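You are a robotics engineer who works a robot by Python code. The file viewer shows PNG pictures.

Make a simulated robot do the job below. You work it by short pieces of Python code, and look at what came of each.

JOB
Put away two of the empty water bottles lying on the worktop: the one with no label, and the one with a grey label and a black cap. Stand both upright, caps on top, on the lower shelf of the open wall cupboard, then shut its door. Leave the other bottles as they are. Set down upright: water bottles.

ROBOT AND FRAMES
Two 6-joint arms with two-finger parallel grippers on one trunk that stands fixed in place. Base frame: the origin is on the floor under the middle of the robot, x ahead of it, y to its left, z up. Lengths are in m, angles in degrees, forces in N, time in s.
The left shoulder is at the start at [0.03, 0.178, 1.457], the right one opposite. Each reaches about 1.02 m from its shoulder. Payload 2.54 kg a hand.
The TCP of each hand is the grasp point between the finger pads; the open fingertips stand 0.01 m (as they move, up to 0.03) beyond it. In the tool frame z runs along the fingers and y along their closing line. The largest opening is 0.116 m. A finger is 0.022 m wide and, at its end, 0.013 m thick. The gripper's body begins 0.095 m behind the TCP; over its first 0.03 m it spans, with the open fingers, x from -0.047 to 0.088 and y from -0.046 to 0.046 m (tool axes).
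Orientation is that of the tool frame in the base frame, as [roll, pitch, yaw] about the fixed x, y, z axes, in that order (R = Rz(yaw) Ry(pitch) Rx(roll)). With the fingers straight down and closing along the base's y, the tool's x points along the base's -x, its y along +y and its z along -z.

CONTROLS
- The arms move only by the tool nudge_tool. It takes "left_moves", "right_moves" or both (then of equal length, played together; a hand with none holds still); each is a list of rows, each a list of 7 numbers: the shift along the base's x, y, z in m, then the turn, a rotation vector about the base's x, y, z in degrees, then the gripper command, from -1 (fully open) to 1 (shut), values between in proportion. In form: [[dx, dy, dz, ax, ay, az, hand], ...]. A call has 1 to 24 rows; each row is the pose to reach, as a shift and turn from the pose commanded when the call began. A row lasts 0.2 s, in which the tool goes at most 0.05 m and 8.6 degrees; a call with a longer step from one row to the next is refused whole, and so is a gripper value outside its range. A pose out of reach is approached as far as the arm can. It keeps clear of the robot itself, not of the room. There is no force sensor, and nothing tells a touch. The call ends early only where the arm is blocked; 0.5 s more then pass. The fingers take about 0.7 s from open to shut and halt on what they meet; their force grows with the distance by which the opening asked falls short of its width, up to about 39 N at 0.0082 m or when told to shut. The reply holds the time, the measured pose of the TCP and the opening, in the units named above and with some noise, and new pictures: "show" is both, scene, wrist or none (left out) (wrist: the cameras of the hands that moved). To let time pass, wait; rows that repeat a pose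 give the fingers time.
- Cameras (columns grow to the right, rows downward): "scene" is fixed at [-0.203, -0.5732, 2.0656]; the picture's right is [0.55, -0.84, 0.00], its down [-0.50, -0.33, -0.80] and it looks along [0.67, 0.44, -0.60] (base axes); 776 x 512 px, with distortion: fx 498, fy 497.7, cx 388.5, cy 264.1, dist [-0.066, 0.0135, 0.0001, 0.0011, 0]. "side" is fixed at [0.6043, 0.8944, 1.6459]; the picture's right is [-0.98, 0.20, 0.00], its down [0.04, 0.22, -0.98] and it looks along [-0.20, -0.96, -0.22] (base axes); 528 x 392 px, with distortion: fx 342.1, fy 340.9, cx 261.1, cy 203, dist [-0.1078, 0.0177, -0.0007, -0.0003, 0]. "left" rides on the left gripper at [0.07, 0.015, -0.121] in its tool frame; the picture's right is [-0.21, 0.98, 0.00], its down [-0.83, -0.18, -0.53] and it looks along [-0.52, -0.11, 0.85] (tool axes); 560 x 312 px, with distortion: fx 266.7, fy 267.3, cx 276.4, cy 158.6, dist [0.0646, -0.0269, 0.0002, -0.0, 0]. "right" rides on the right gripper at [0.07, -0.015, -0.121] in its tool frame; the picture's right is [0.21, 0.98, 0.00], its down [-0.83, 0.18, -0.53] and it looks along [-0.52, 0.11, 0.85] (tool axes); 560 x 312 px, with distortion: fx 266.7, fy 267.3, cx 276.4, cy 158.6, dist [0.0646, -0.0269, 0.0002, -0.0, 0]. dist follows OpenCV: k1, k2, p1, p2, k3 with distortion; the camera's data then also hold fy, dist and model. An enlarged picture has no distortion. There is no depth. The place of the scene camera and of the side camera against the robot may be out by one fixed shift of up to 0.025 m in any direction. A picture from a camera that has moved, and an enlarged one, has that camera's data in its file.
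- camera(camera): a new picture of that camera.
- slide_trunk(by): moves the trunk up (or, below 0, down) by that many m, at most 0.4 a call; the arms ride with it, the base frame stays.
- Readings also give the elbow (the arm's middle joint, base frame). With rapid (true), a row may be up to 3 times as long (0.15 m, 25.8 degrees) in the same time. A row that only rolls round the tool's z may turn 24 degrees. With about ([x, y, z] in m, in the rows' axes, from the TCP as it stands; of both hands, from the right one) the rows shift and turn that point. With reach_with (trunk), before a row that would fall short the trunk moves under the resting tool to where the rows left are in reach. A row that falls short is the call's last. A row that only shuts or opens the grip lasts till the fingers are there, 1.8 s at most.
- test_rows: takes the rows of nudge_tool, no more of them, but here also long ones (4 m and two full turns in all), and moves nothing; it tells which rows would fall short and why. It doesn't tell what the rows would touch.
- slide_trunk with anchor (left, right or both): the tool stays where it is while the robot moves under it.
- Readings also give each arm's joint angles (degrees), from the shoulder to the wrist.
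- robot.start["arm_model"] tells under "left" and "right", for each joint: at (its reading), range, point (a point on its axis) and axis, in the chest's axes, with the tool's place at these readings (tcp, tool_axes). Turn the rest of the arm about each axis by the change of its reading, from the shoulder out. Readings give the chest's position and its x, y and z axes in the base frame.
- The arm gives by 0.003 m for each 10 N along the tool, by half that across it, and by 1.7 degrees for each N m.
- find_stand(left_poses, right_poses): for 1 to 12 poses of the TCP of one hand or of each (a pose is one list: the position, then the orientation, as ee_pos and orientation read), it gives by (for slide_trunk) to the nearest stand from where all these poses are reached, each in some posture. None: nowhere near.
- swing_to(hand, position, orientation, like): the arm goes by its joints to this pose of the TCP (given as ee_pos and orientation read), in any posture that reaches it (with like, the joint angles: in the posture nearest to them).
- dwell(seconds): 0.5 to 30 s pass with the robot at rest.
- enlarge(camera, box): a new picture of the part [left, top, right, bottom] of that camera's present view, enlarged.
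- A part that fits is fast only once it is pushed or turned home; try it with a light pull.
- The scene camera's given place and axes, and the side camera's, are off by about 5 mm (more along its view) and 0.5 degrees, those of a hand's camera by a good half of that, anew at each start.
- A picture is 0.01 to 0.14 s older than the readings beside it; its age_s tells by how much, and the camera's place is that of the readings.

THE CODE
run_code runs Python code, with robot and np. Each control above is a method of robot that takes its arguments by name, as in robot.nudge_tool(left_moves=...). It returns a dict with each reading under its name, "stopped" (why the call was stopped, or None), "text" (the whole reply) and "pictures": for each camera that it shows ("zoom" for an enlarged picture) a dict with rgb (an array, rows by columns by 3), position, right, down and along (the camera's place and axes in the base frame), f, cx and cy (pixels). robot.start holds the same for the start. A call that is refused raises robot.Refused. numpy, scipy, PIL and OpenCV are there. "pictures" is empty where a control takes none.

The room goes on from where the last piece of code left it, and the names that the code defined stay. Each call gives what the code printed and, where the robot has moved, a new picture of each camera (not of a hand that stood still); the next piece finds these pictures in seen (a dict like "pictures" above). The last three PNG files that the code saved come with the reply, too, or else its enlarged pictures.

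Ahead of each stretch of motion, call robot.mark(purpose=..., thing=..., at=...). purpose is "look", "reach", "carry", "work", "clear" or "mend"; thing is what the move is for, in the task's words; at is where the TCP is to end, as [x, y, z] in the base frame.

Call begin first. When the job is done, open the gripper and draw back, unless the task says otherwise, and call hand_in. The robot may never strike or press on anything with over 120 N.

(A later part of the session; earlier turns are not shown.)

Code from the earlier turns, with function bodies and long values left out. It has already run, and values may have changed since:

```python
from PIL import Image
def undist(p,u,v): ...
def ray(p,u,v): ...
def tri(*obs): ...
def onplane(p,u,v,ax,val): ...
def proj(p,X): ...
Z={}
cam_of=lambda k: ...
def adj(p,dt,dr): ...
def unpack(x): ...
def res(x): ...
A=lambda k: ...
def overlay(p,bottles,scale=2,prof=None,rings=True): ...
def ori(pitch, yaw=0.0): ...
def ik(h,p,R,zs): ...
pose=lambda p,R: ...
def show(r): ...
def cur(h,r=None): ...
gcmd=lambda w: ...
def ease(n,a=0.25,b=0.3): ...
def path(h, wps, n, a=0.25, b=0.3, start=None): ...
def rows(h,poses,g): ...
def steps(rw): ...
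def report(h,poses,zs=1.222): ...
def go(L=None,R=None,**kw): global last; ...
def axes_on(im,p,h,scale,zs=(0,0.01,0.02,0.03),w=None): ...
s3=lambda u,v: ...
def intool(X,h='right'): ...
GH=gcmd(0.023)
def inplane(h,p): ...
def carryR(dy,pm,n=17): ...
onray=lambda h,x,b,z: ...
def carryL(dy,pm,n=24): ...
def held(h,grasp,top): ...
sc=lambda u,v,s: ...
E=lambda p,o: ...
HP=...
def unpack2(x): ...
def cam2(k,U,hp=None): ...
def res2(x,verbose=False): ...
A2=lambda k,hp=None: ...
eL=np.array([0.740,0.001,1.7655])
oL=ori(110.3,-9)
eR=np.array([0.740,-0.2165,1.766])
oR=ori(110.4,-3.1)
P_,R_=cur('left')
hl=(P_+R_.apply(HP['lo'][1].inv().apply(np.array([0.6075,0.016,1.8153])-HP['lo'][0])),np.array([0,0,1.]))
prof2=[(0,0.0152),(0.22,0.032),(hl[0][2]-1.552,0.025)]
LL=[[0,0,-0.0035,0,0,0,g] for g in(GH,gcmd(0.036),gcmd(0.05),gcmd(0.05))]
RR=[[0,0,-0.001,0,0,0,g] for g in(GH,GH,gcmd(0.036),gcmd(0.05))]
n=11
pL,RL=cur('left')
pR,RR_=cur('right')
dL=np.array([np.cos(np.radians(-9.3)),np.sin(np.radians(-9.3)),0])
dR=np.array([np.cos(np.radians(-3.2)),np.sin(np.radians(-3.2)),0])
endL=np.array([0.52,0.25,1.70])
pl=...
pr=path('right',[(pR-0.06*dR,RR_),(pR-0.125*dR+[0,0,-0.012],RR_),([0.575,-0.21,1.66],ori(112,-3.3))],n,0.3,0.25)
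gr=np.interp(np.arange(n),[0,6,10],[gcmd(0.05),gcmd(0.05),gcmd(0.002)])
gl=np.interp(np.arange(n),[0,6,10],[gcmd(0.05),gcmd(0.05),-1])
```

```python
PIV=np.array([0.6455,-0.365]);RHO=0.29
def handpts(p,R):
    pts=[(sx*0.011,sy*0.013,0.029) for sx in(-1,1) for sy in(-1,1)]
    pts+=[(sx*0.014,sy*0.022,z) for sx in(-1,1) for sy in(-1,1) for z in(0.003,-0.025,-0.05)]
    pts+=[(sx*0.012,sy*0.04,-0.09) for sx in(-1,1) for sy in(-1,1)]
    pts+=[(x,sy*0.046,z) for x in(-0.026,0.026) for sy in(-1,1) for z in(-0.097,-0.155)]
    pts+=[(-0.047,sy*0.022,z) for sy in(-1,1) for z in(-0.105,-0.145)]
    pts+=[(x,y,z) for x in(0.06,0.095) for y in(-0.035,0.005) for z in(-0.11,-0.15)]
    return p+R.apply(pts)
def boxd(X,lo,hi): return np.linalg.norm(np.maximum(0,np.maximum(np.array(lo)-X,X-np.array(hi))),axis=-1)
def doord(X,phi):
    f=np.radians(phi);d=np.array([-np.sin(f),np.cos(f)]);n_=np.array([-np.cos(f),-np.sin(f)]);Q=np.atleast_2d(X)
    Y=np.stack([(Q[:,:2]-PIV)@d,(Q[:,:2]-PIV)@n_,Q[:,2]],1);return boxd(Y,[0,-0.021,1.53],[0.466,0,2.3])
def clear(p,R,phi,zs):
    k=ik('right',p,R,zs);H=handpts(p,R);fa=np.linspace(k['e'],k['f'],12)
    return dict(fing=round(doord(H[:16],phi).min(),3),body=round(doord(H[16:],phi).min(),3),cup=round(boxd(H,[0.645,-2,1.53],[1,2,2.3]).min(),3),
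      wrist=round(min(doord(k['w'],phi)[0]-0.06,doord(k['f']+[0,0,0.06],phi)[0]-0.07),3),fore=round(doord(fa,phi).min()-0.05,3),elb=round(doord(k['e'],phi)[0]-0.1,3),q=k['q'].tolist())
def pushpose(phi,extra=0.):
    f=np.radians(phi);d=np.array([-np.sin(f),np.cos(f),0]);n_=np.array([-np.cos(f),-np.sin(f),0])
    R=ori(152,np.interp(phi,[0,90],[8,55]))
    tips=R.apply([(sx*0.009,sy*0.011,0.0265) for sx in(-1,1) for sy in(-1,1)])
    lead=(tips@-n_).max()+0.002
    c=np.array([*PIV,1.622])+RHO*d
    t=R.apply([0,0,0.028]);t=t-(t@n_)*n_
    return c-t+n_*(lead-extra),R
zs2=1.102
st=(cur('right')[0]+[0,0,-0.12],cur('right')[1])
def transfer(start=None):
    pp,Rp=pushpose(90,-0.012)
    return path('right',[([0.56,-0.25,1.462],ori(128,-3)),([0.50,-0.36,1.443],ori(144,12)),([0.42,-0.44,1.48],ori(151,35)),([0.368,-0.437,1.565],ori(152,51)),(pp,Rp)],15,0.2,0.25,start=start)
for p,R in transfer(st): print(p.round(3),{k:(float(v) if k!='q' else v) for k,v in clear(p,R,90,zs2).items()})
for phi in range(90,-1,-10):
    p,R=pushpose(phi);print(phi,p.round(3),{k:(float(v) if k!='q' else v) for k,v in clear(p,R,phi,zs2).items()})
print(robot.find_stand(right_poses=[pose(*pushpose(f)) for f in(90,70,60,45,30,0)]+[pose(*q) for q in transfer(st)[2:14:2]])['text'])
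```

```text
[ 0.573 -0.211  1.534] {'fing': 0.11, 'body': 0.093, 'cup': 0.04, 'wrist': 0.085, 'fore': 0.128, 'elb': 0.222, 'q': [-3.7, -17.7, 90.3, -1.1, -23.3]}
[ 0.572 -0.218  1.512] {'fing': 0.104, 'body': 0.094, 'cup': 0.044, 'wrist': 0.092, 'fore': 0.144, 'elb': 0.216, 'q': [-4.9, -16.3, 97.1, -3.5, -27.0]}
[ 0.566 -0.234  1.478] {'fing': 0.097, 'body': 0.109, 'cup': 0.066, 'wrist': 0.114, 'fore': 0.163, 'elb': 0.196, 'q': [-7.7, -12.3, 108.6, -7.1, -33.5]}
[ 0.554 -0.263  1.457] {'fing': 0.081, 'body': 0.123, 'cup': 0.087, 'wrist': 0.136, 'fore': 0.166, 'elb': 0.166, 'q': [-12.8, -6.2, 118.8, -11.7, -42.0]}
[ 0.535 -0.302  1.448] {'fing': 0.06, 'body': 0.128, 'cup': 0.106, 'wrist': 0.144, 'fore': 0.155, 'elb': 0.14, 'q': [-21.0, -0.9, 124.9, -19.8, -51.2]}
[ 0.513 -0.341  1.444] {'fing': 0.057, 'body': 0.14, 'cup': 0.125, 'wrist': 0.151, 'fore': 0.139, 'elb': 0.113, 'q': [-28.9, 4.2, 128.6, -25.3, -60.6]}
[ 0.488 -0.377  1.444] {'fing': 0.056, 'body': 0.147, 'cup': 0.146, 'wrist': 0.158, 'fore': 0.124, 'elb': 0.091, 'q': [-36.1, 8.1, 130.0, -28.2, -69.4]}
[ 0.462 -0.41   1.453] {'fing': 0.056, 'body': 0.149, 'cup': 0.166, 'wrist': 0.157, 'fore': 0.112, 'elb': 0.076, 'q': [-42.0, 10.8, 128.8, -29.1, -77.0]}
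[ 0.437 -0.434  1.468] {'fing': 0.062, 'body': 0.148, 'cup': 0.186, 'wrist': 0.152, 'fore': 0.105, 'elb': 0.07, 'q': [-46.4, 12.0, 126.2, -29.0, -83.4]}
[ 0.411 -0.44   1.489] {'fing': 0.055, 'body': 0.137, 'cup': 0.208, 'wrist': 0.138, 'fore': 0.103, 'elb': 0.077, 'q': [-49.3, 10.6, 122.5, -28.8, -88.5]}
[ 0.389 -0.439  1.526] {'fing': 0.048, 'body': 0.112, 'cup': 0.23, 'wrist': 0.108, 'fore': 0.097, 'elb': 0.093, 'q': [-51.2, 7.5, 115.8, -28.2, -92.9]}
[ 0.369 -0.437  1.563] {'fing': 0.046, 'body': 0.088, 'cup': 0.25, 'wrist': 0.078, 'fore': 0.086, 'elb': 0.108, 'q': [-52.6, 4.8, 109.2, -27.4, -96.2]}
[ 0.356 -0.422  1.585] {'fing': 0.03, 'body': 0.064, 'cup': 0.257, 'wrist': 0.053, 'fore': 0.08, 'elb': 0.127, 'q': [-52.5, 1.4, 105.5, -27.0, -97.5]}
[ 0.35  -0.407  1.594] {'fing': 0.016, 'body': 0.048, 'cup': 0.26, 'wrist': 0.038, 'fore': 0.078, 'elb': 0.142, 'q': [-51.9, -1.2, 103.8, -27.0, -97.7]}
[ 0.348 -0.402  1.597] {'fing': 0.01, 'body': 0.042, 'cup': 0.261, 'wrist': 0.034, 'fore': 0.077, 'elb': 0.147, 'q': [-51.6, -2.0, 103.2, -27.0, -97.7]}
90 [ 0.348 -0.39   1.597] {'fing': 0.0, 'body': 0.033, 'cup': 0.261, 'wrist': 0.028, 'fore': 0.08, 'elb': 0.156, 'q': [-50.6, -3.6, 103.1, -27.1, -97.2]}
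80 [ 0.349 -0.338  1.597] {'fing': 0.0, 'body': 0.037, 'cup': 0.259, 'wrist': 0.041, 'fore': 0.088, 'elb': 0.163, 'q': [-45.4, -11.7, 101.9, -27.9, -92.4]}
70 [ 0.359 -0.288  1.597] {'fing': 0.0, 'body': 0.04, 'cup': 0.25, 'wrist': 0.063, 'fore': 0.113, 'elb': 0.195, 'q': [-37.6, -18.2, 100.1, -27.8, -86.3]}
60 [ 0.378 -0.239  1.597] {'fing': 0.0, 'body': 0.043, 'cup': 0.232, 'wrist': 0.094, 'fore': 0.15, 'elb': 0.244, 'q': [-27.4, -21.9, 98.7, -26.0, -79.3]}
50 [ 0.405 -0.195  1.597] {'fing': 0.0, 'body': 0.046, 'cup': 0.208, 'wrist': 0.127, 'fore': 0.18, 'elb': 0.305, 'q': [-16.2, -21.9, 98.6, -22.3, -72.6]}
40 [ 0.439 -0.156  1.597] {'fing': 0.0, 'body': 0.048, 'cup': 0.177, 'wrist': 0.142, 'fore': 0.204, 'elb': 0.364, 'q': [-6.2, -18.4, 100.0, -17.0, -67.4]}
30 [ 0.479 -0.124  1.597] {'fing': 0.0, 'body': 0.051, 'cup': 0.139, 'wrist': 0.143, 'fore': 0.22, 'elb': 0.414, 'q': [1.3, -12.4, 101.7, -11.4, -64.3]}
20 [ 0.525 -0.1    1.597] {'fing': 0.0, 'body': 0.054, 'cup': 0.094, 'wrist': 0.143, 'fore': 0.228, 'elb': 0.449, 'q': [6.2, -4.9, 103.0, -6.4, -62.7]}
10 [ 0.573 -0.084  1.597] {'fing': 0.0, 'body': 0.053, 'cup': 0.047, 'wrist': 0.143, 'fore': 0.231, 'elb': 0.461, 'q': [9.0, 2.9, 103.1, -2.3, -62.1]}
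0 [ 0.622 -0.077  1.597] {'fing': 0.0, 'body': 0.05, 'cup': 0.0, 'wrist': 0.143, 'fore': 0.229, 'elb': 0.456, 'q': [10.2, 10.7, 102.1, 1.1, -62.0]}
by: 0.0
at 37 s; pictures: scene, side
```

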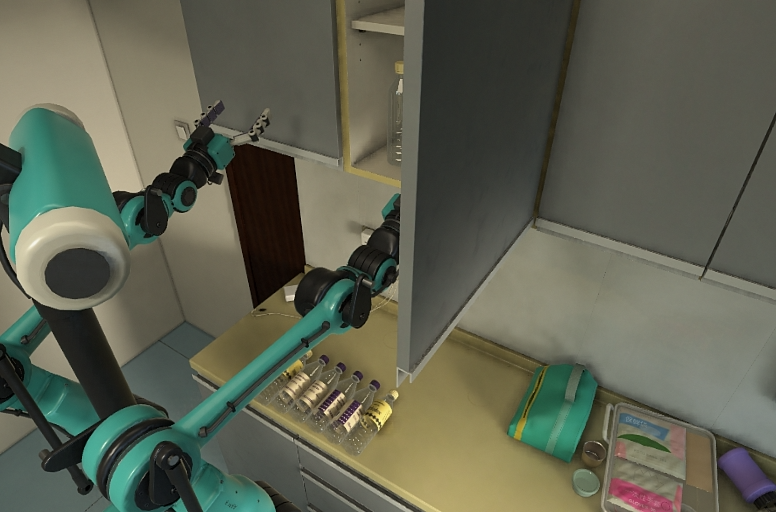

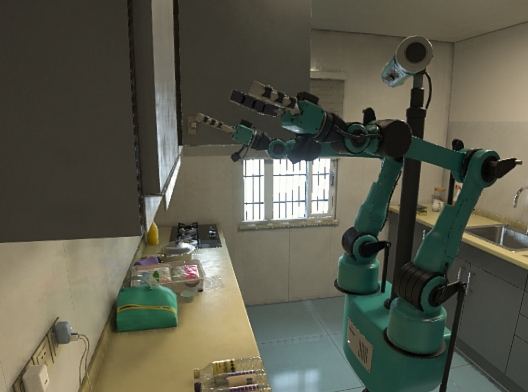

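```python
pp,Rp=pushpose(90,-0.012)
robot.mark(purpose='reach',thing='cupboard door',at=pp.round(3).tolist())
last=robot.slide_trunk(by=-0.12);show(last)
Z['r_u']=robot.camera(camera='right')['pictures']['right']
Image.fromarray(Z['r_u']['rgb']).resize((1120,624),Image.BICUBIC).save('o1.png')
go(R=rows('right',transfer(),gcmd(0.002)))
```

```text
{'stopped': None, 'clock': 38.7, 'left_ee_pos': [0.5188, 0.2533, 1.5804], 'left_orientation': [0.9, 69.9, 9.3], 'left_grip_width': 0.1163, 'left_joint angles': [9.1, -25.9, 0.0, 76.3, -2.1, -20.2, 2.0], 'left_elbow': [-0.1238, 0.1557, 1.4207], 'right_ee_pos': [0.5734, -0.2092, 1.5411], 'right_orientation': [0.7, 68.0, -2.5], 'right_grip_width': 0.0, 'right_joint angles': [3.3, -18.3, 0.0, 87.7, 0.0, -22.1, 0.3], 'right_elbow': [-0.0805, -0.1728, 1.4373], 'trunk travel left (down, up)': [-0.15, 0.39], 'chest position': [0.0018, 0.0003, 1.1013]}
steps (np.float64(0.0445), np.float64(7.77))
every row is in reach
{'stopped': None, 'clock': 42.8, 'left_ee_pos': [0.5193, 0.2529, 1.5806], 'left_orientation': [1.0, 69.9, 9.4], 'left_grip_width': 0.1163, 'left_joint angles': [9.1, -25.9, 0.0, 76.5, -1.9, -20.2, 1.7], 'left_elbow': [-0.1233, 0.1537, 1.4209], 'right_ee_pos': [0.3458, -0.4041, 1.5966], 'right_orientation': [-0.1, 27.8, 54.6], 'right_grip_width': 0.0, 'right_joint angles': [51.9, -2.4, 0.0, 103.0, -26.8, -97.7, 104.7], 'right_elbow': [0.0215, -0.1662, 1.4565], "right joints allow a turn about the tool's z of": [60.0, -270.0], 'trunk travel left (down, up)': [-0.15, 0.39], 'chest position': [0.0005, -0.0014, 1.1003]}
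at 43 s; pictures: scene, right, left, side, o1.png
```

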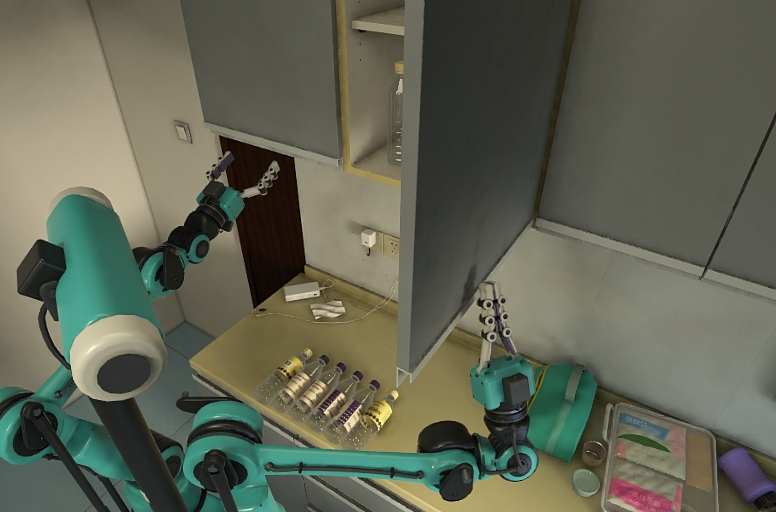

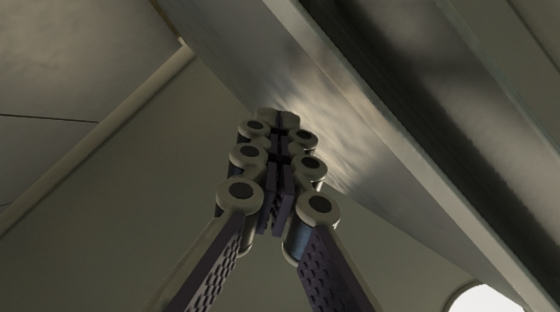

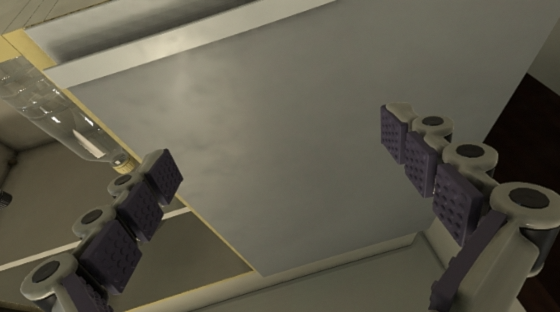

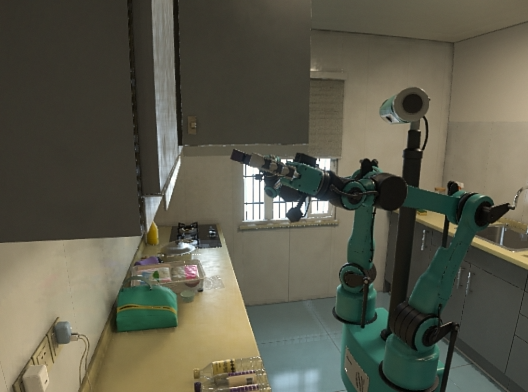

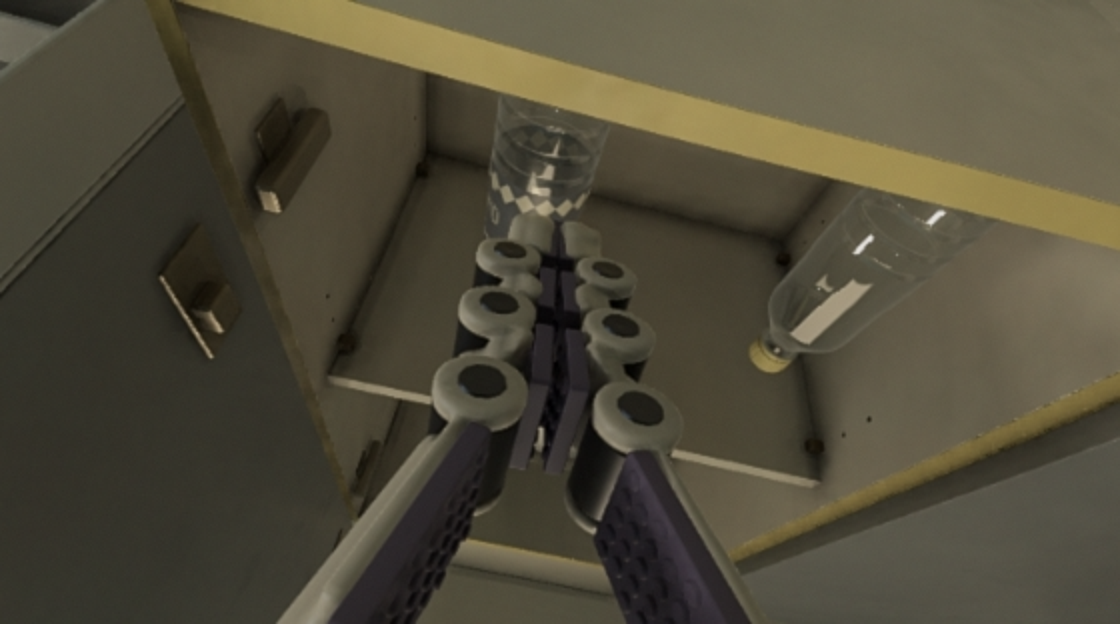

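```python
ph=92.5*(1-ease(24,0.2,0.45))
pr=[pushpose(f) for f in ph];print(ph.round(1))
robot.mark(purpose='work',thing='cupboard door',at=pr[-1][0].round(3).tolist())
go(R=rows('right',pr,gcmd(0.002)));print(pr[-1][0])
Z['s_v']=robot.enlarge(camera='scene',box=[290,110,400,200])['pictures']['zoom']
Z['side_v']=robot.enlarge(camera='side',box=[125,120,225,220])['pictures']['zoom']
Z['r_v']=robot.enlarge(camera='right',box=[280,0,560,200])['pictures']['zoom']
```

```text
[91.9 90.1 87.1 82.9 77.6 71.9 66.2 60.5 54.8 49.1 43.4 37.7 32.  26.5
 21.5 17.  13.   9.6  6.7  4.3  2.4  1.1  0.3  0. ]
steps (np.float64(0.0295), np.float64(2.97))
every row is in reach
{'stopped': None, 'clock': 48.4, 'left_ee_pos': [0.5196, 0.2536, 1.5795], 'left_orientation': [0.9, 69.9, 9.3], 'left_grip_width': 0.1163, 'left_joint angles': [9.1, -26.0, 0.0, 76.4, -1.9, -20.3, 1.7], 'left_elbow': [-0.1243, 0.1539, 1.4207], 'right_ee_pos': [0.6242, -0.073, 1.5974], 'right_orientation': [0.1, 28.2, 8.1], 'right_grip_width': 0.0, 'right_joint angles': [-10.5, 10.6, 0.0, 101.6, 1.4, -61.9, -2.8], 'right_elbow': [0.0932, -0.164, 1.4505], "right joints allow a turn about the tool's z of": [170.0, -170.0], 'trunk travel left (down, up)': [-0.15, 0.39], 'chest position': [0.0026, 0.0001, 1.1011]}
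[ 0.62177998 -0.07682946  1.59727747]
at 48 s; pictures: scene, right, side, 164_zoom.png, 165_zoom.png, 166_zoom.png
```

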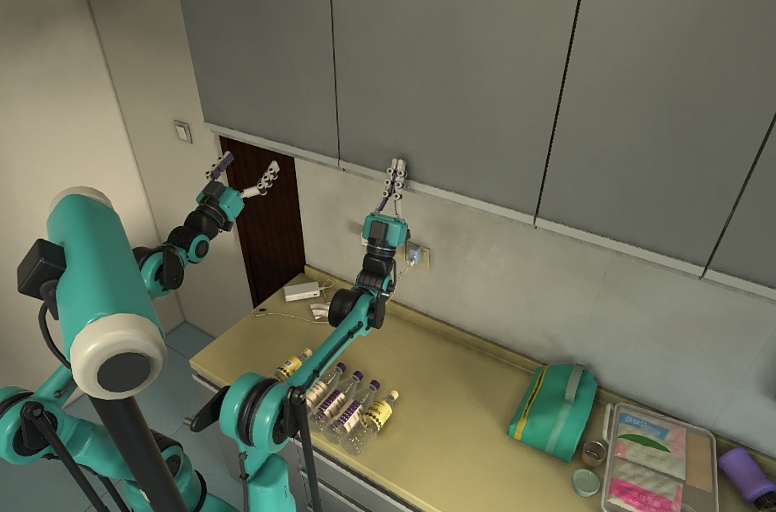

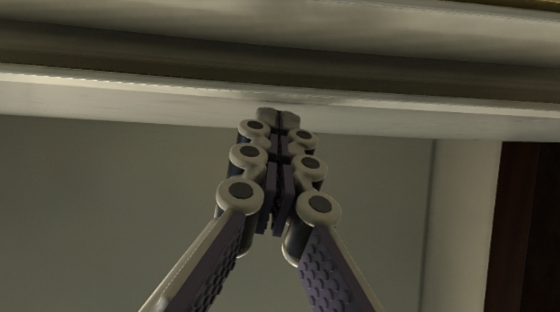

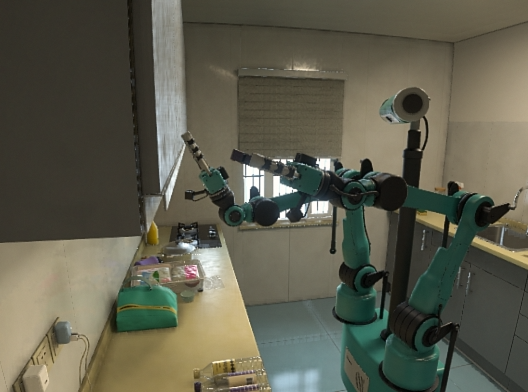

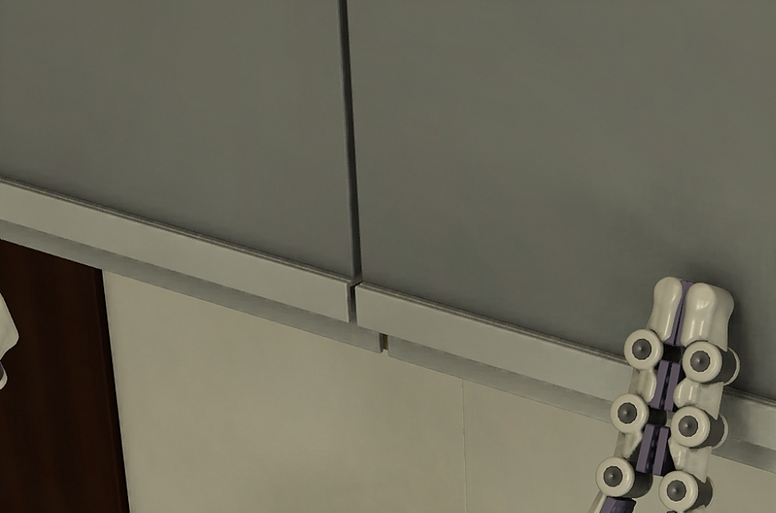

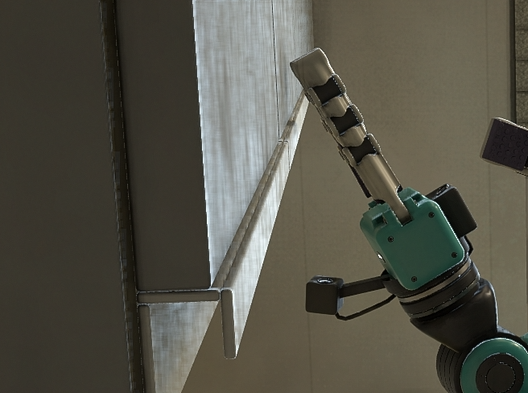

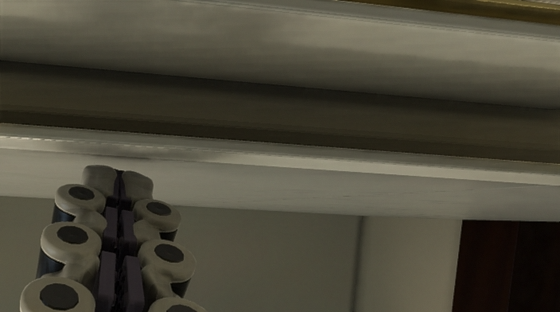

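```python
p,R=cur('right');e=p+[-0.11,-0.016,-0.04]
robot.mark(purpose='clear',thing='cupboard door',at=e.round(3).tolist())
go(R=rows('right',path('right',[(e,R)],6,0.35,0.4),[gcmd(0.002),gcmd(0.002),0.2,-0.6,-1,-1]))
Z['s_w']=robot.enlarge(camera='scene',box=[290,110,400,200])['pictures']['zoom']
Z['side_w']=robot.enlarge(camera='side',box=[125,120,225,220])['pictures']['zoom']
Z['s_x']=robot.enlarge(camera='scene',box=[240,330,460,490])['pictures']['zoom']
Z['side_x']=robot.enlarge(camera='side',box=[170,310,290,392])['pictures']['zoom']
Image.fromarray(np.hstack([Z['s_b']['rgb'],Z['s_x']['rgb']])).save('o1.png')
Image.fromarray(np.vstack([np.hstack([Z['side_b']['rgb'],Z['side_x']['rgb']]),np.hstack([Z['side_v']['rgb'],Z['side_w']['rgb']])])).save('o2.png')
Image.fromarray(Z['s_w']['rgb']).save('o3.png')
```

```text
steps (np.float64(0.0313), np.float64(0.0))
every row is in reach
{'stopped': None, 'clock': 50.1, 'left_ee_pos': [0.5198, 0.2534, 1.5795], 'left_orientation': [0.9, 69.9, 9.3], 'left_grip_width': 0.1163, 'left_joint angles': [9.0, -25.9, 0.0, 76.5, -1.9, -20.2, 1.7], 'left_elbow': [-0.1233, 0.1574, 1.4194], 'right_ee_pos': [0.5147, -0.0917, 1.5565], 'right_orientation': [0.4, 28.1, 8.2], 'right_grip_width': 0.1158, 'right_joint angles': [-11.0, -5.2, 0.0, 109.8, 1.8, -62.0, -3.3], 'right_elbow': [0.0027, -0.1845, 1.4509], "right joints allow a turn about the tool's z of": [170.0, -170.0], 'trunk travel left (down, up)': [-0.15, 0.39], 'chest position': [0.0021, 0.0, 1.1011]}
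at 50 s; pictures: scene, right, side, o1.png, o2.png, o3.png
```

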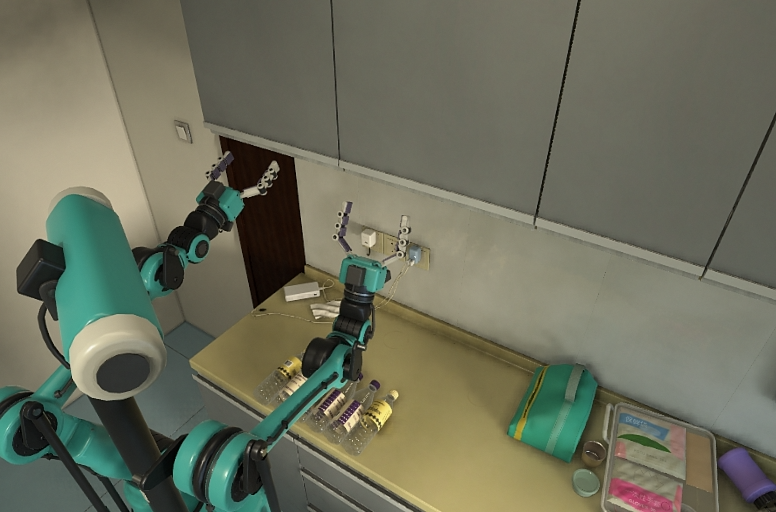

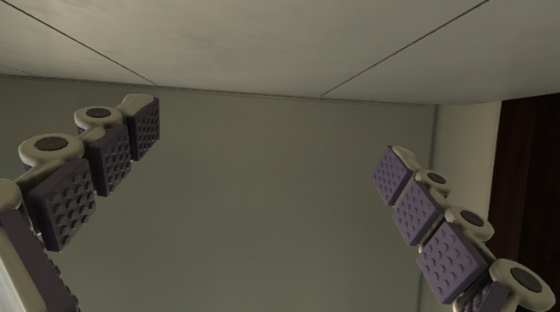

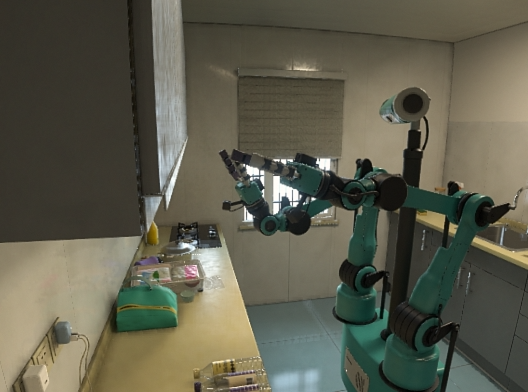

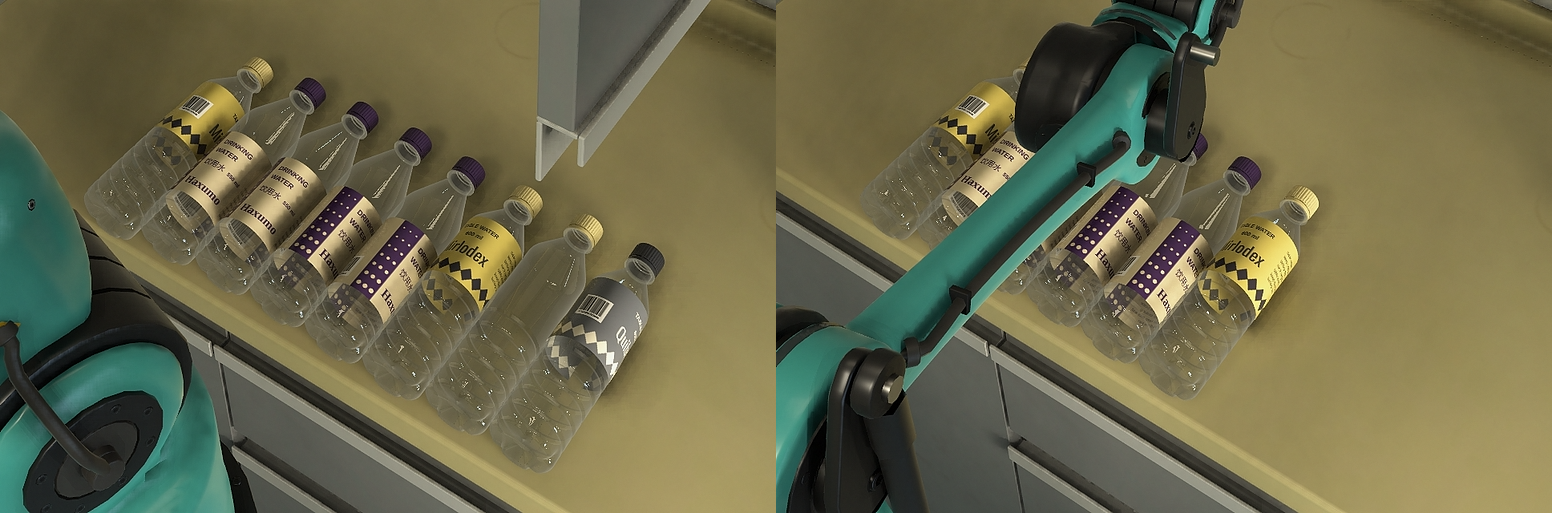

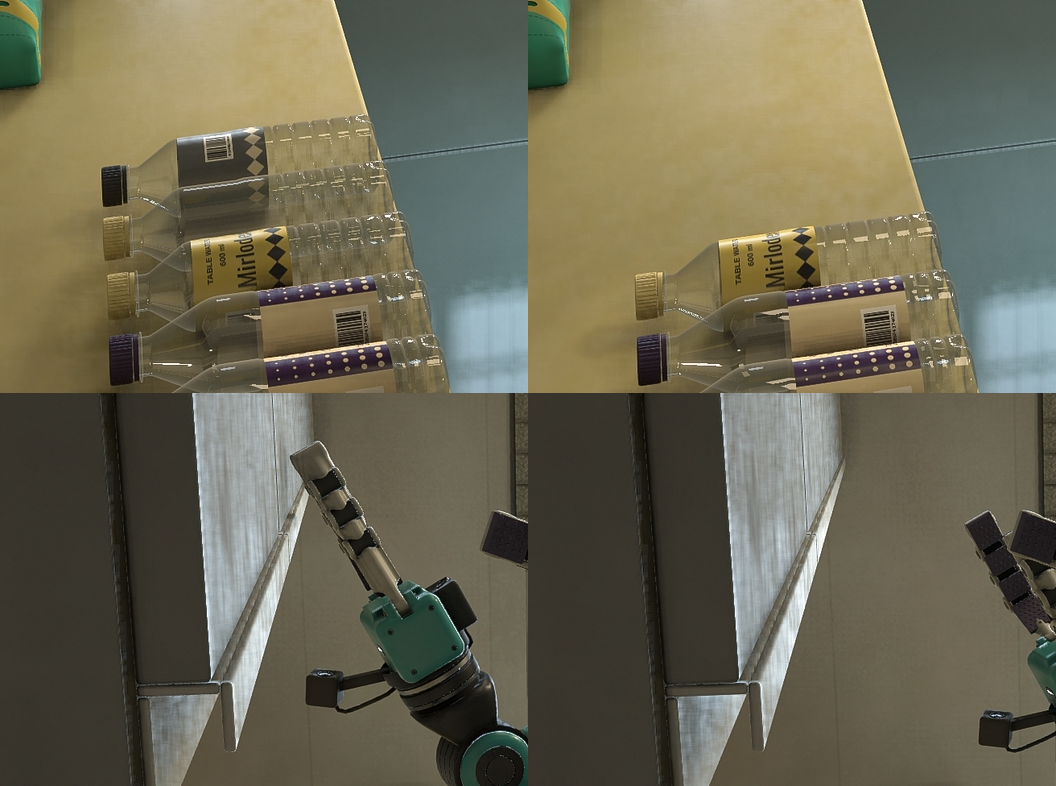

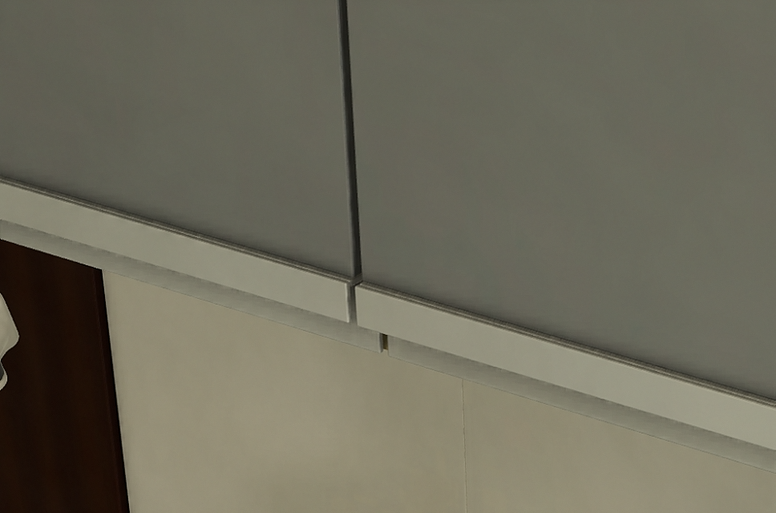

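Request:
hand_in()

```text
Handed in.
```

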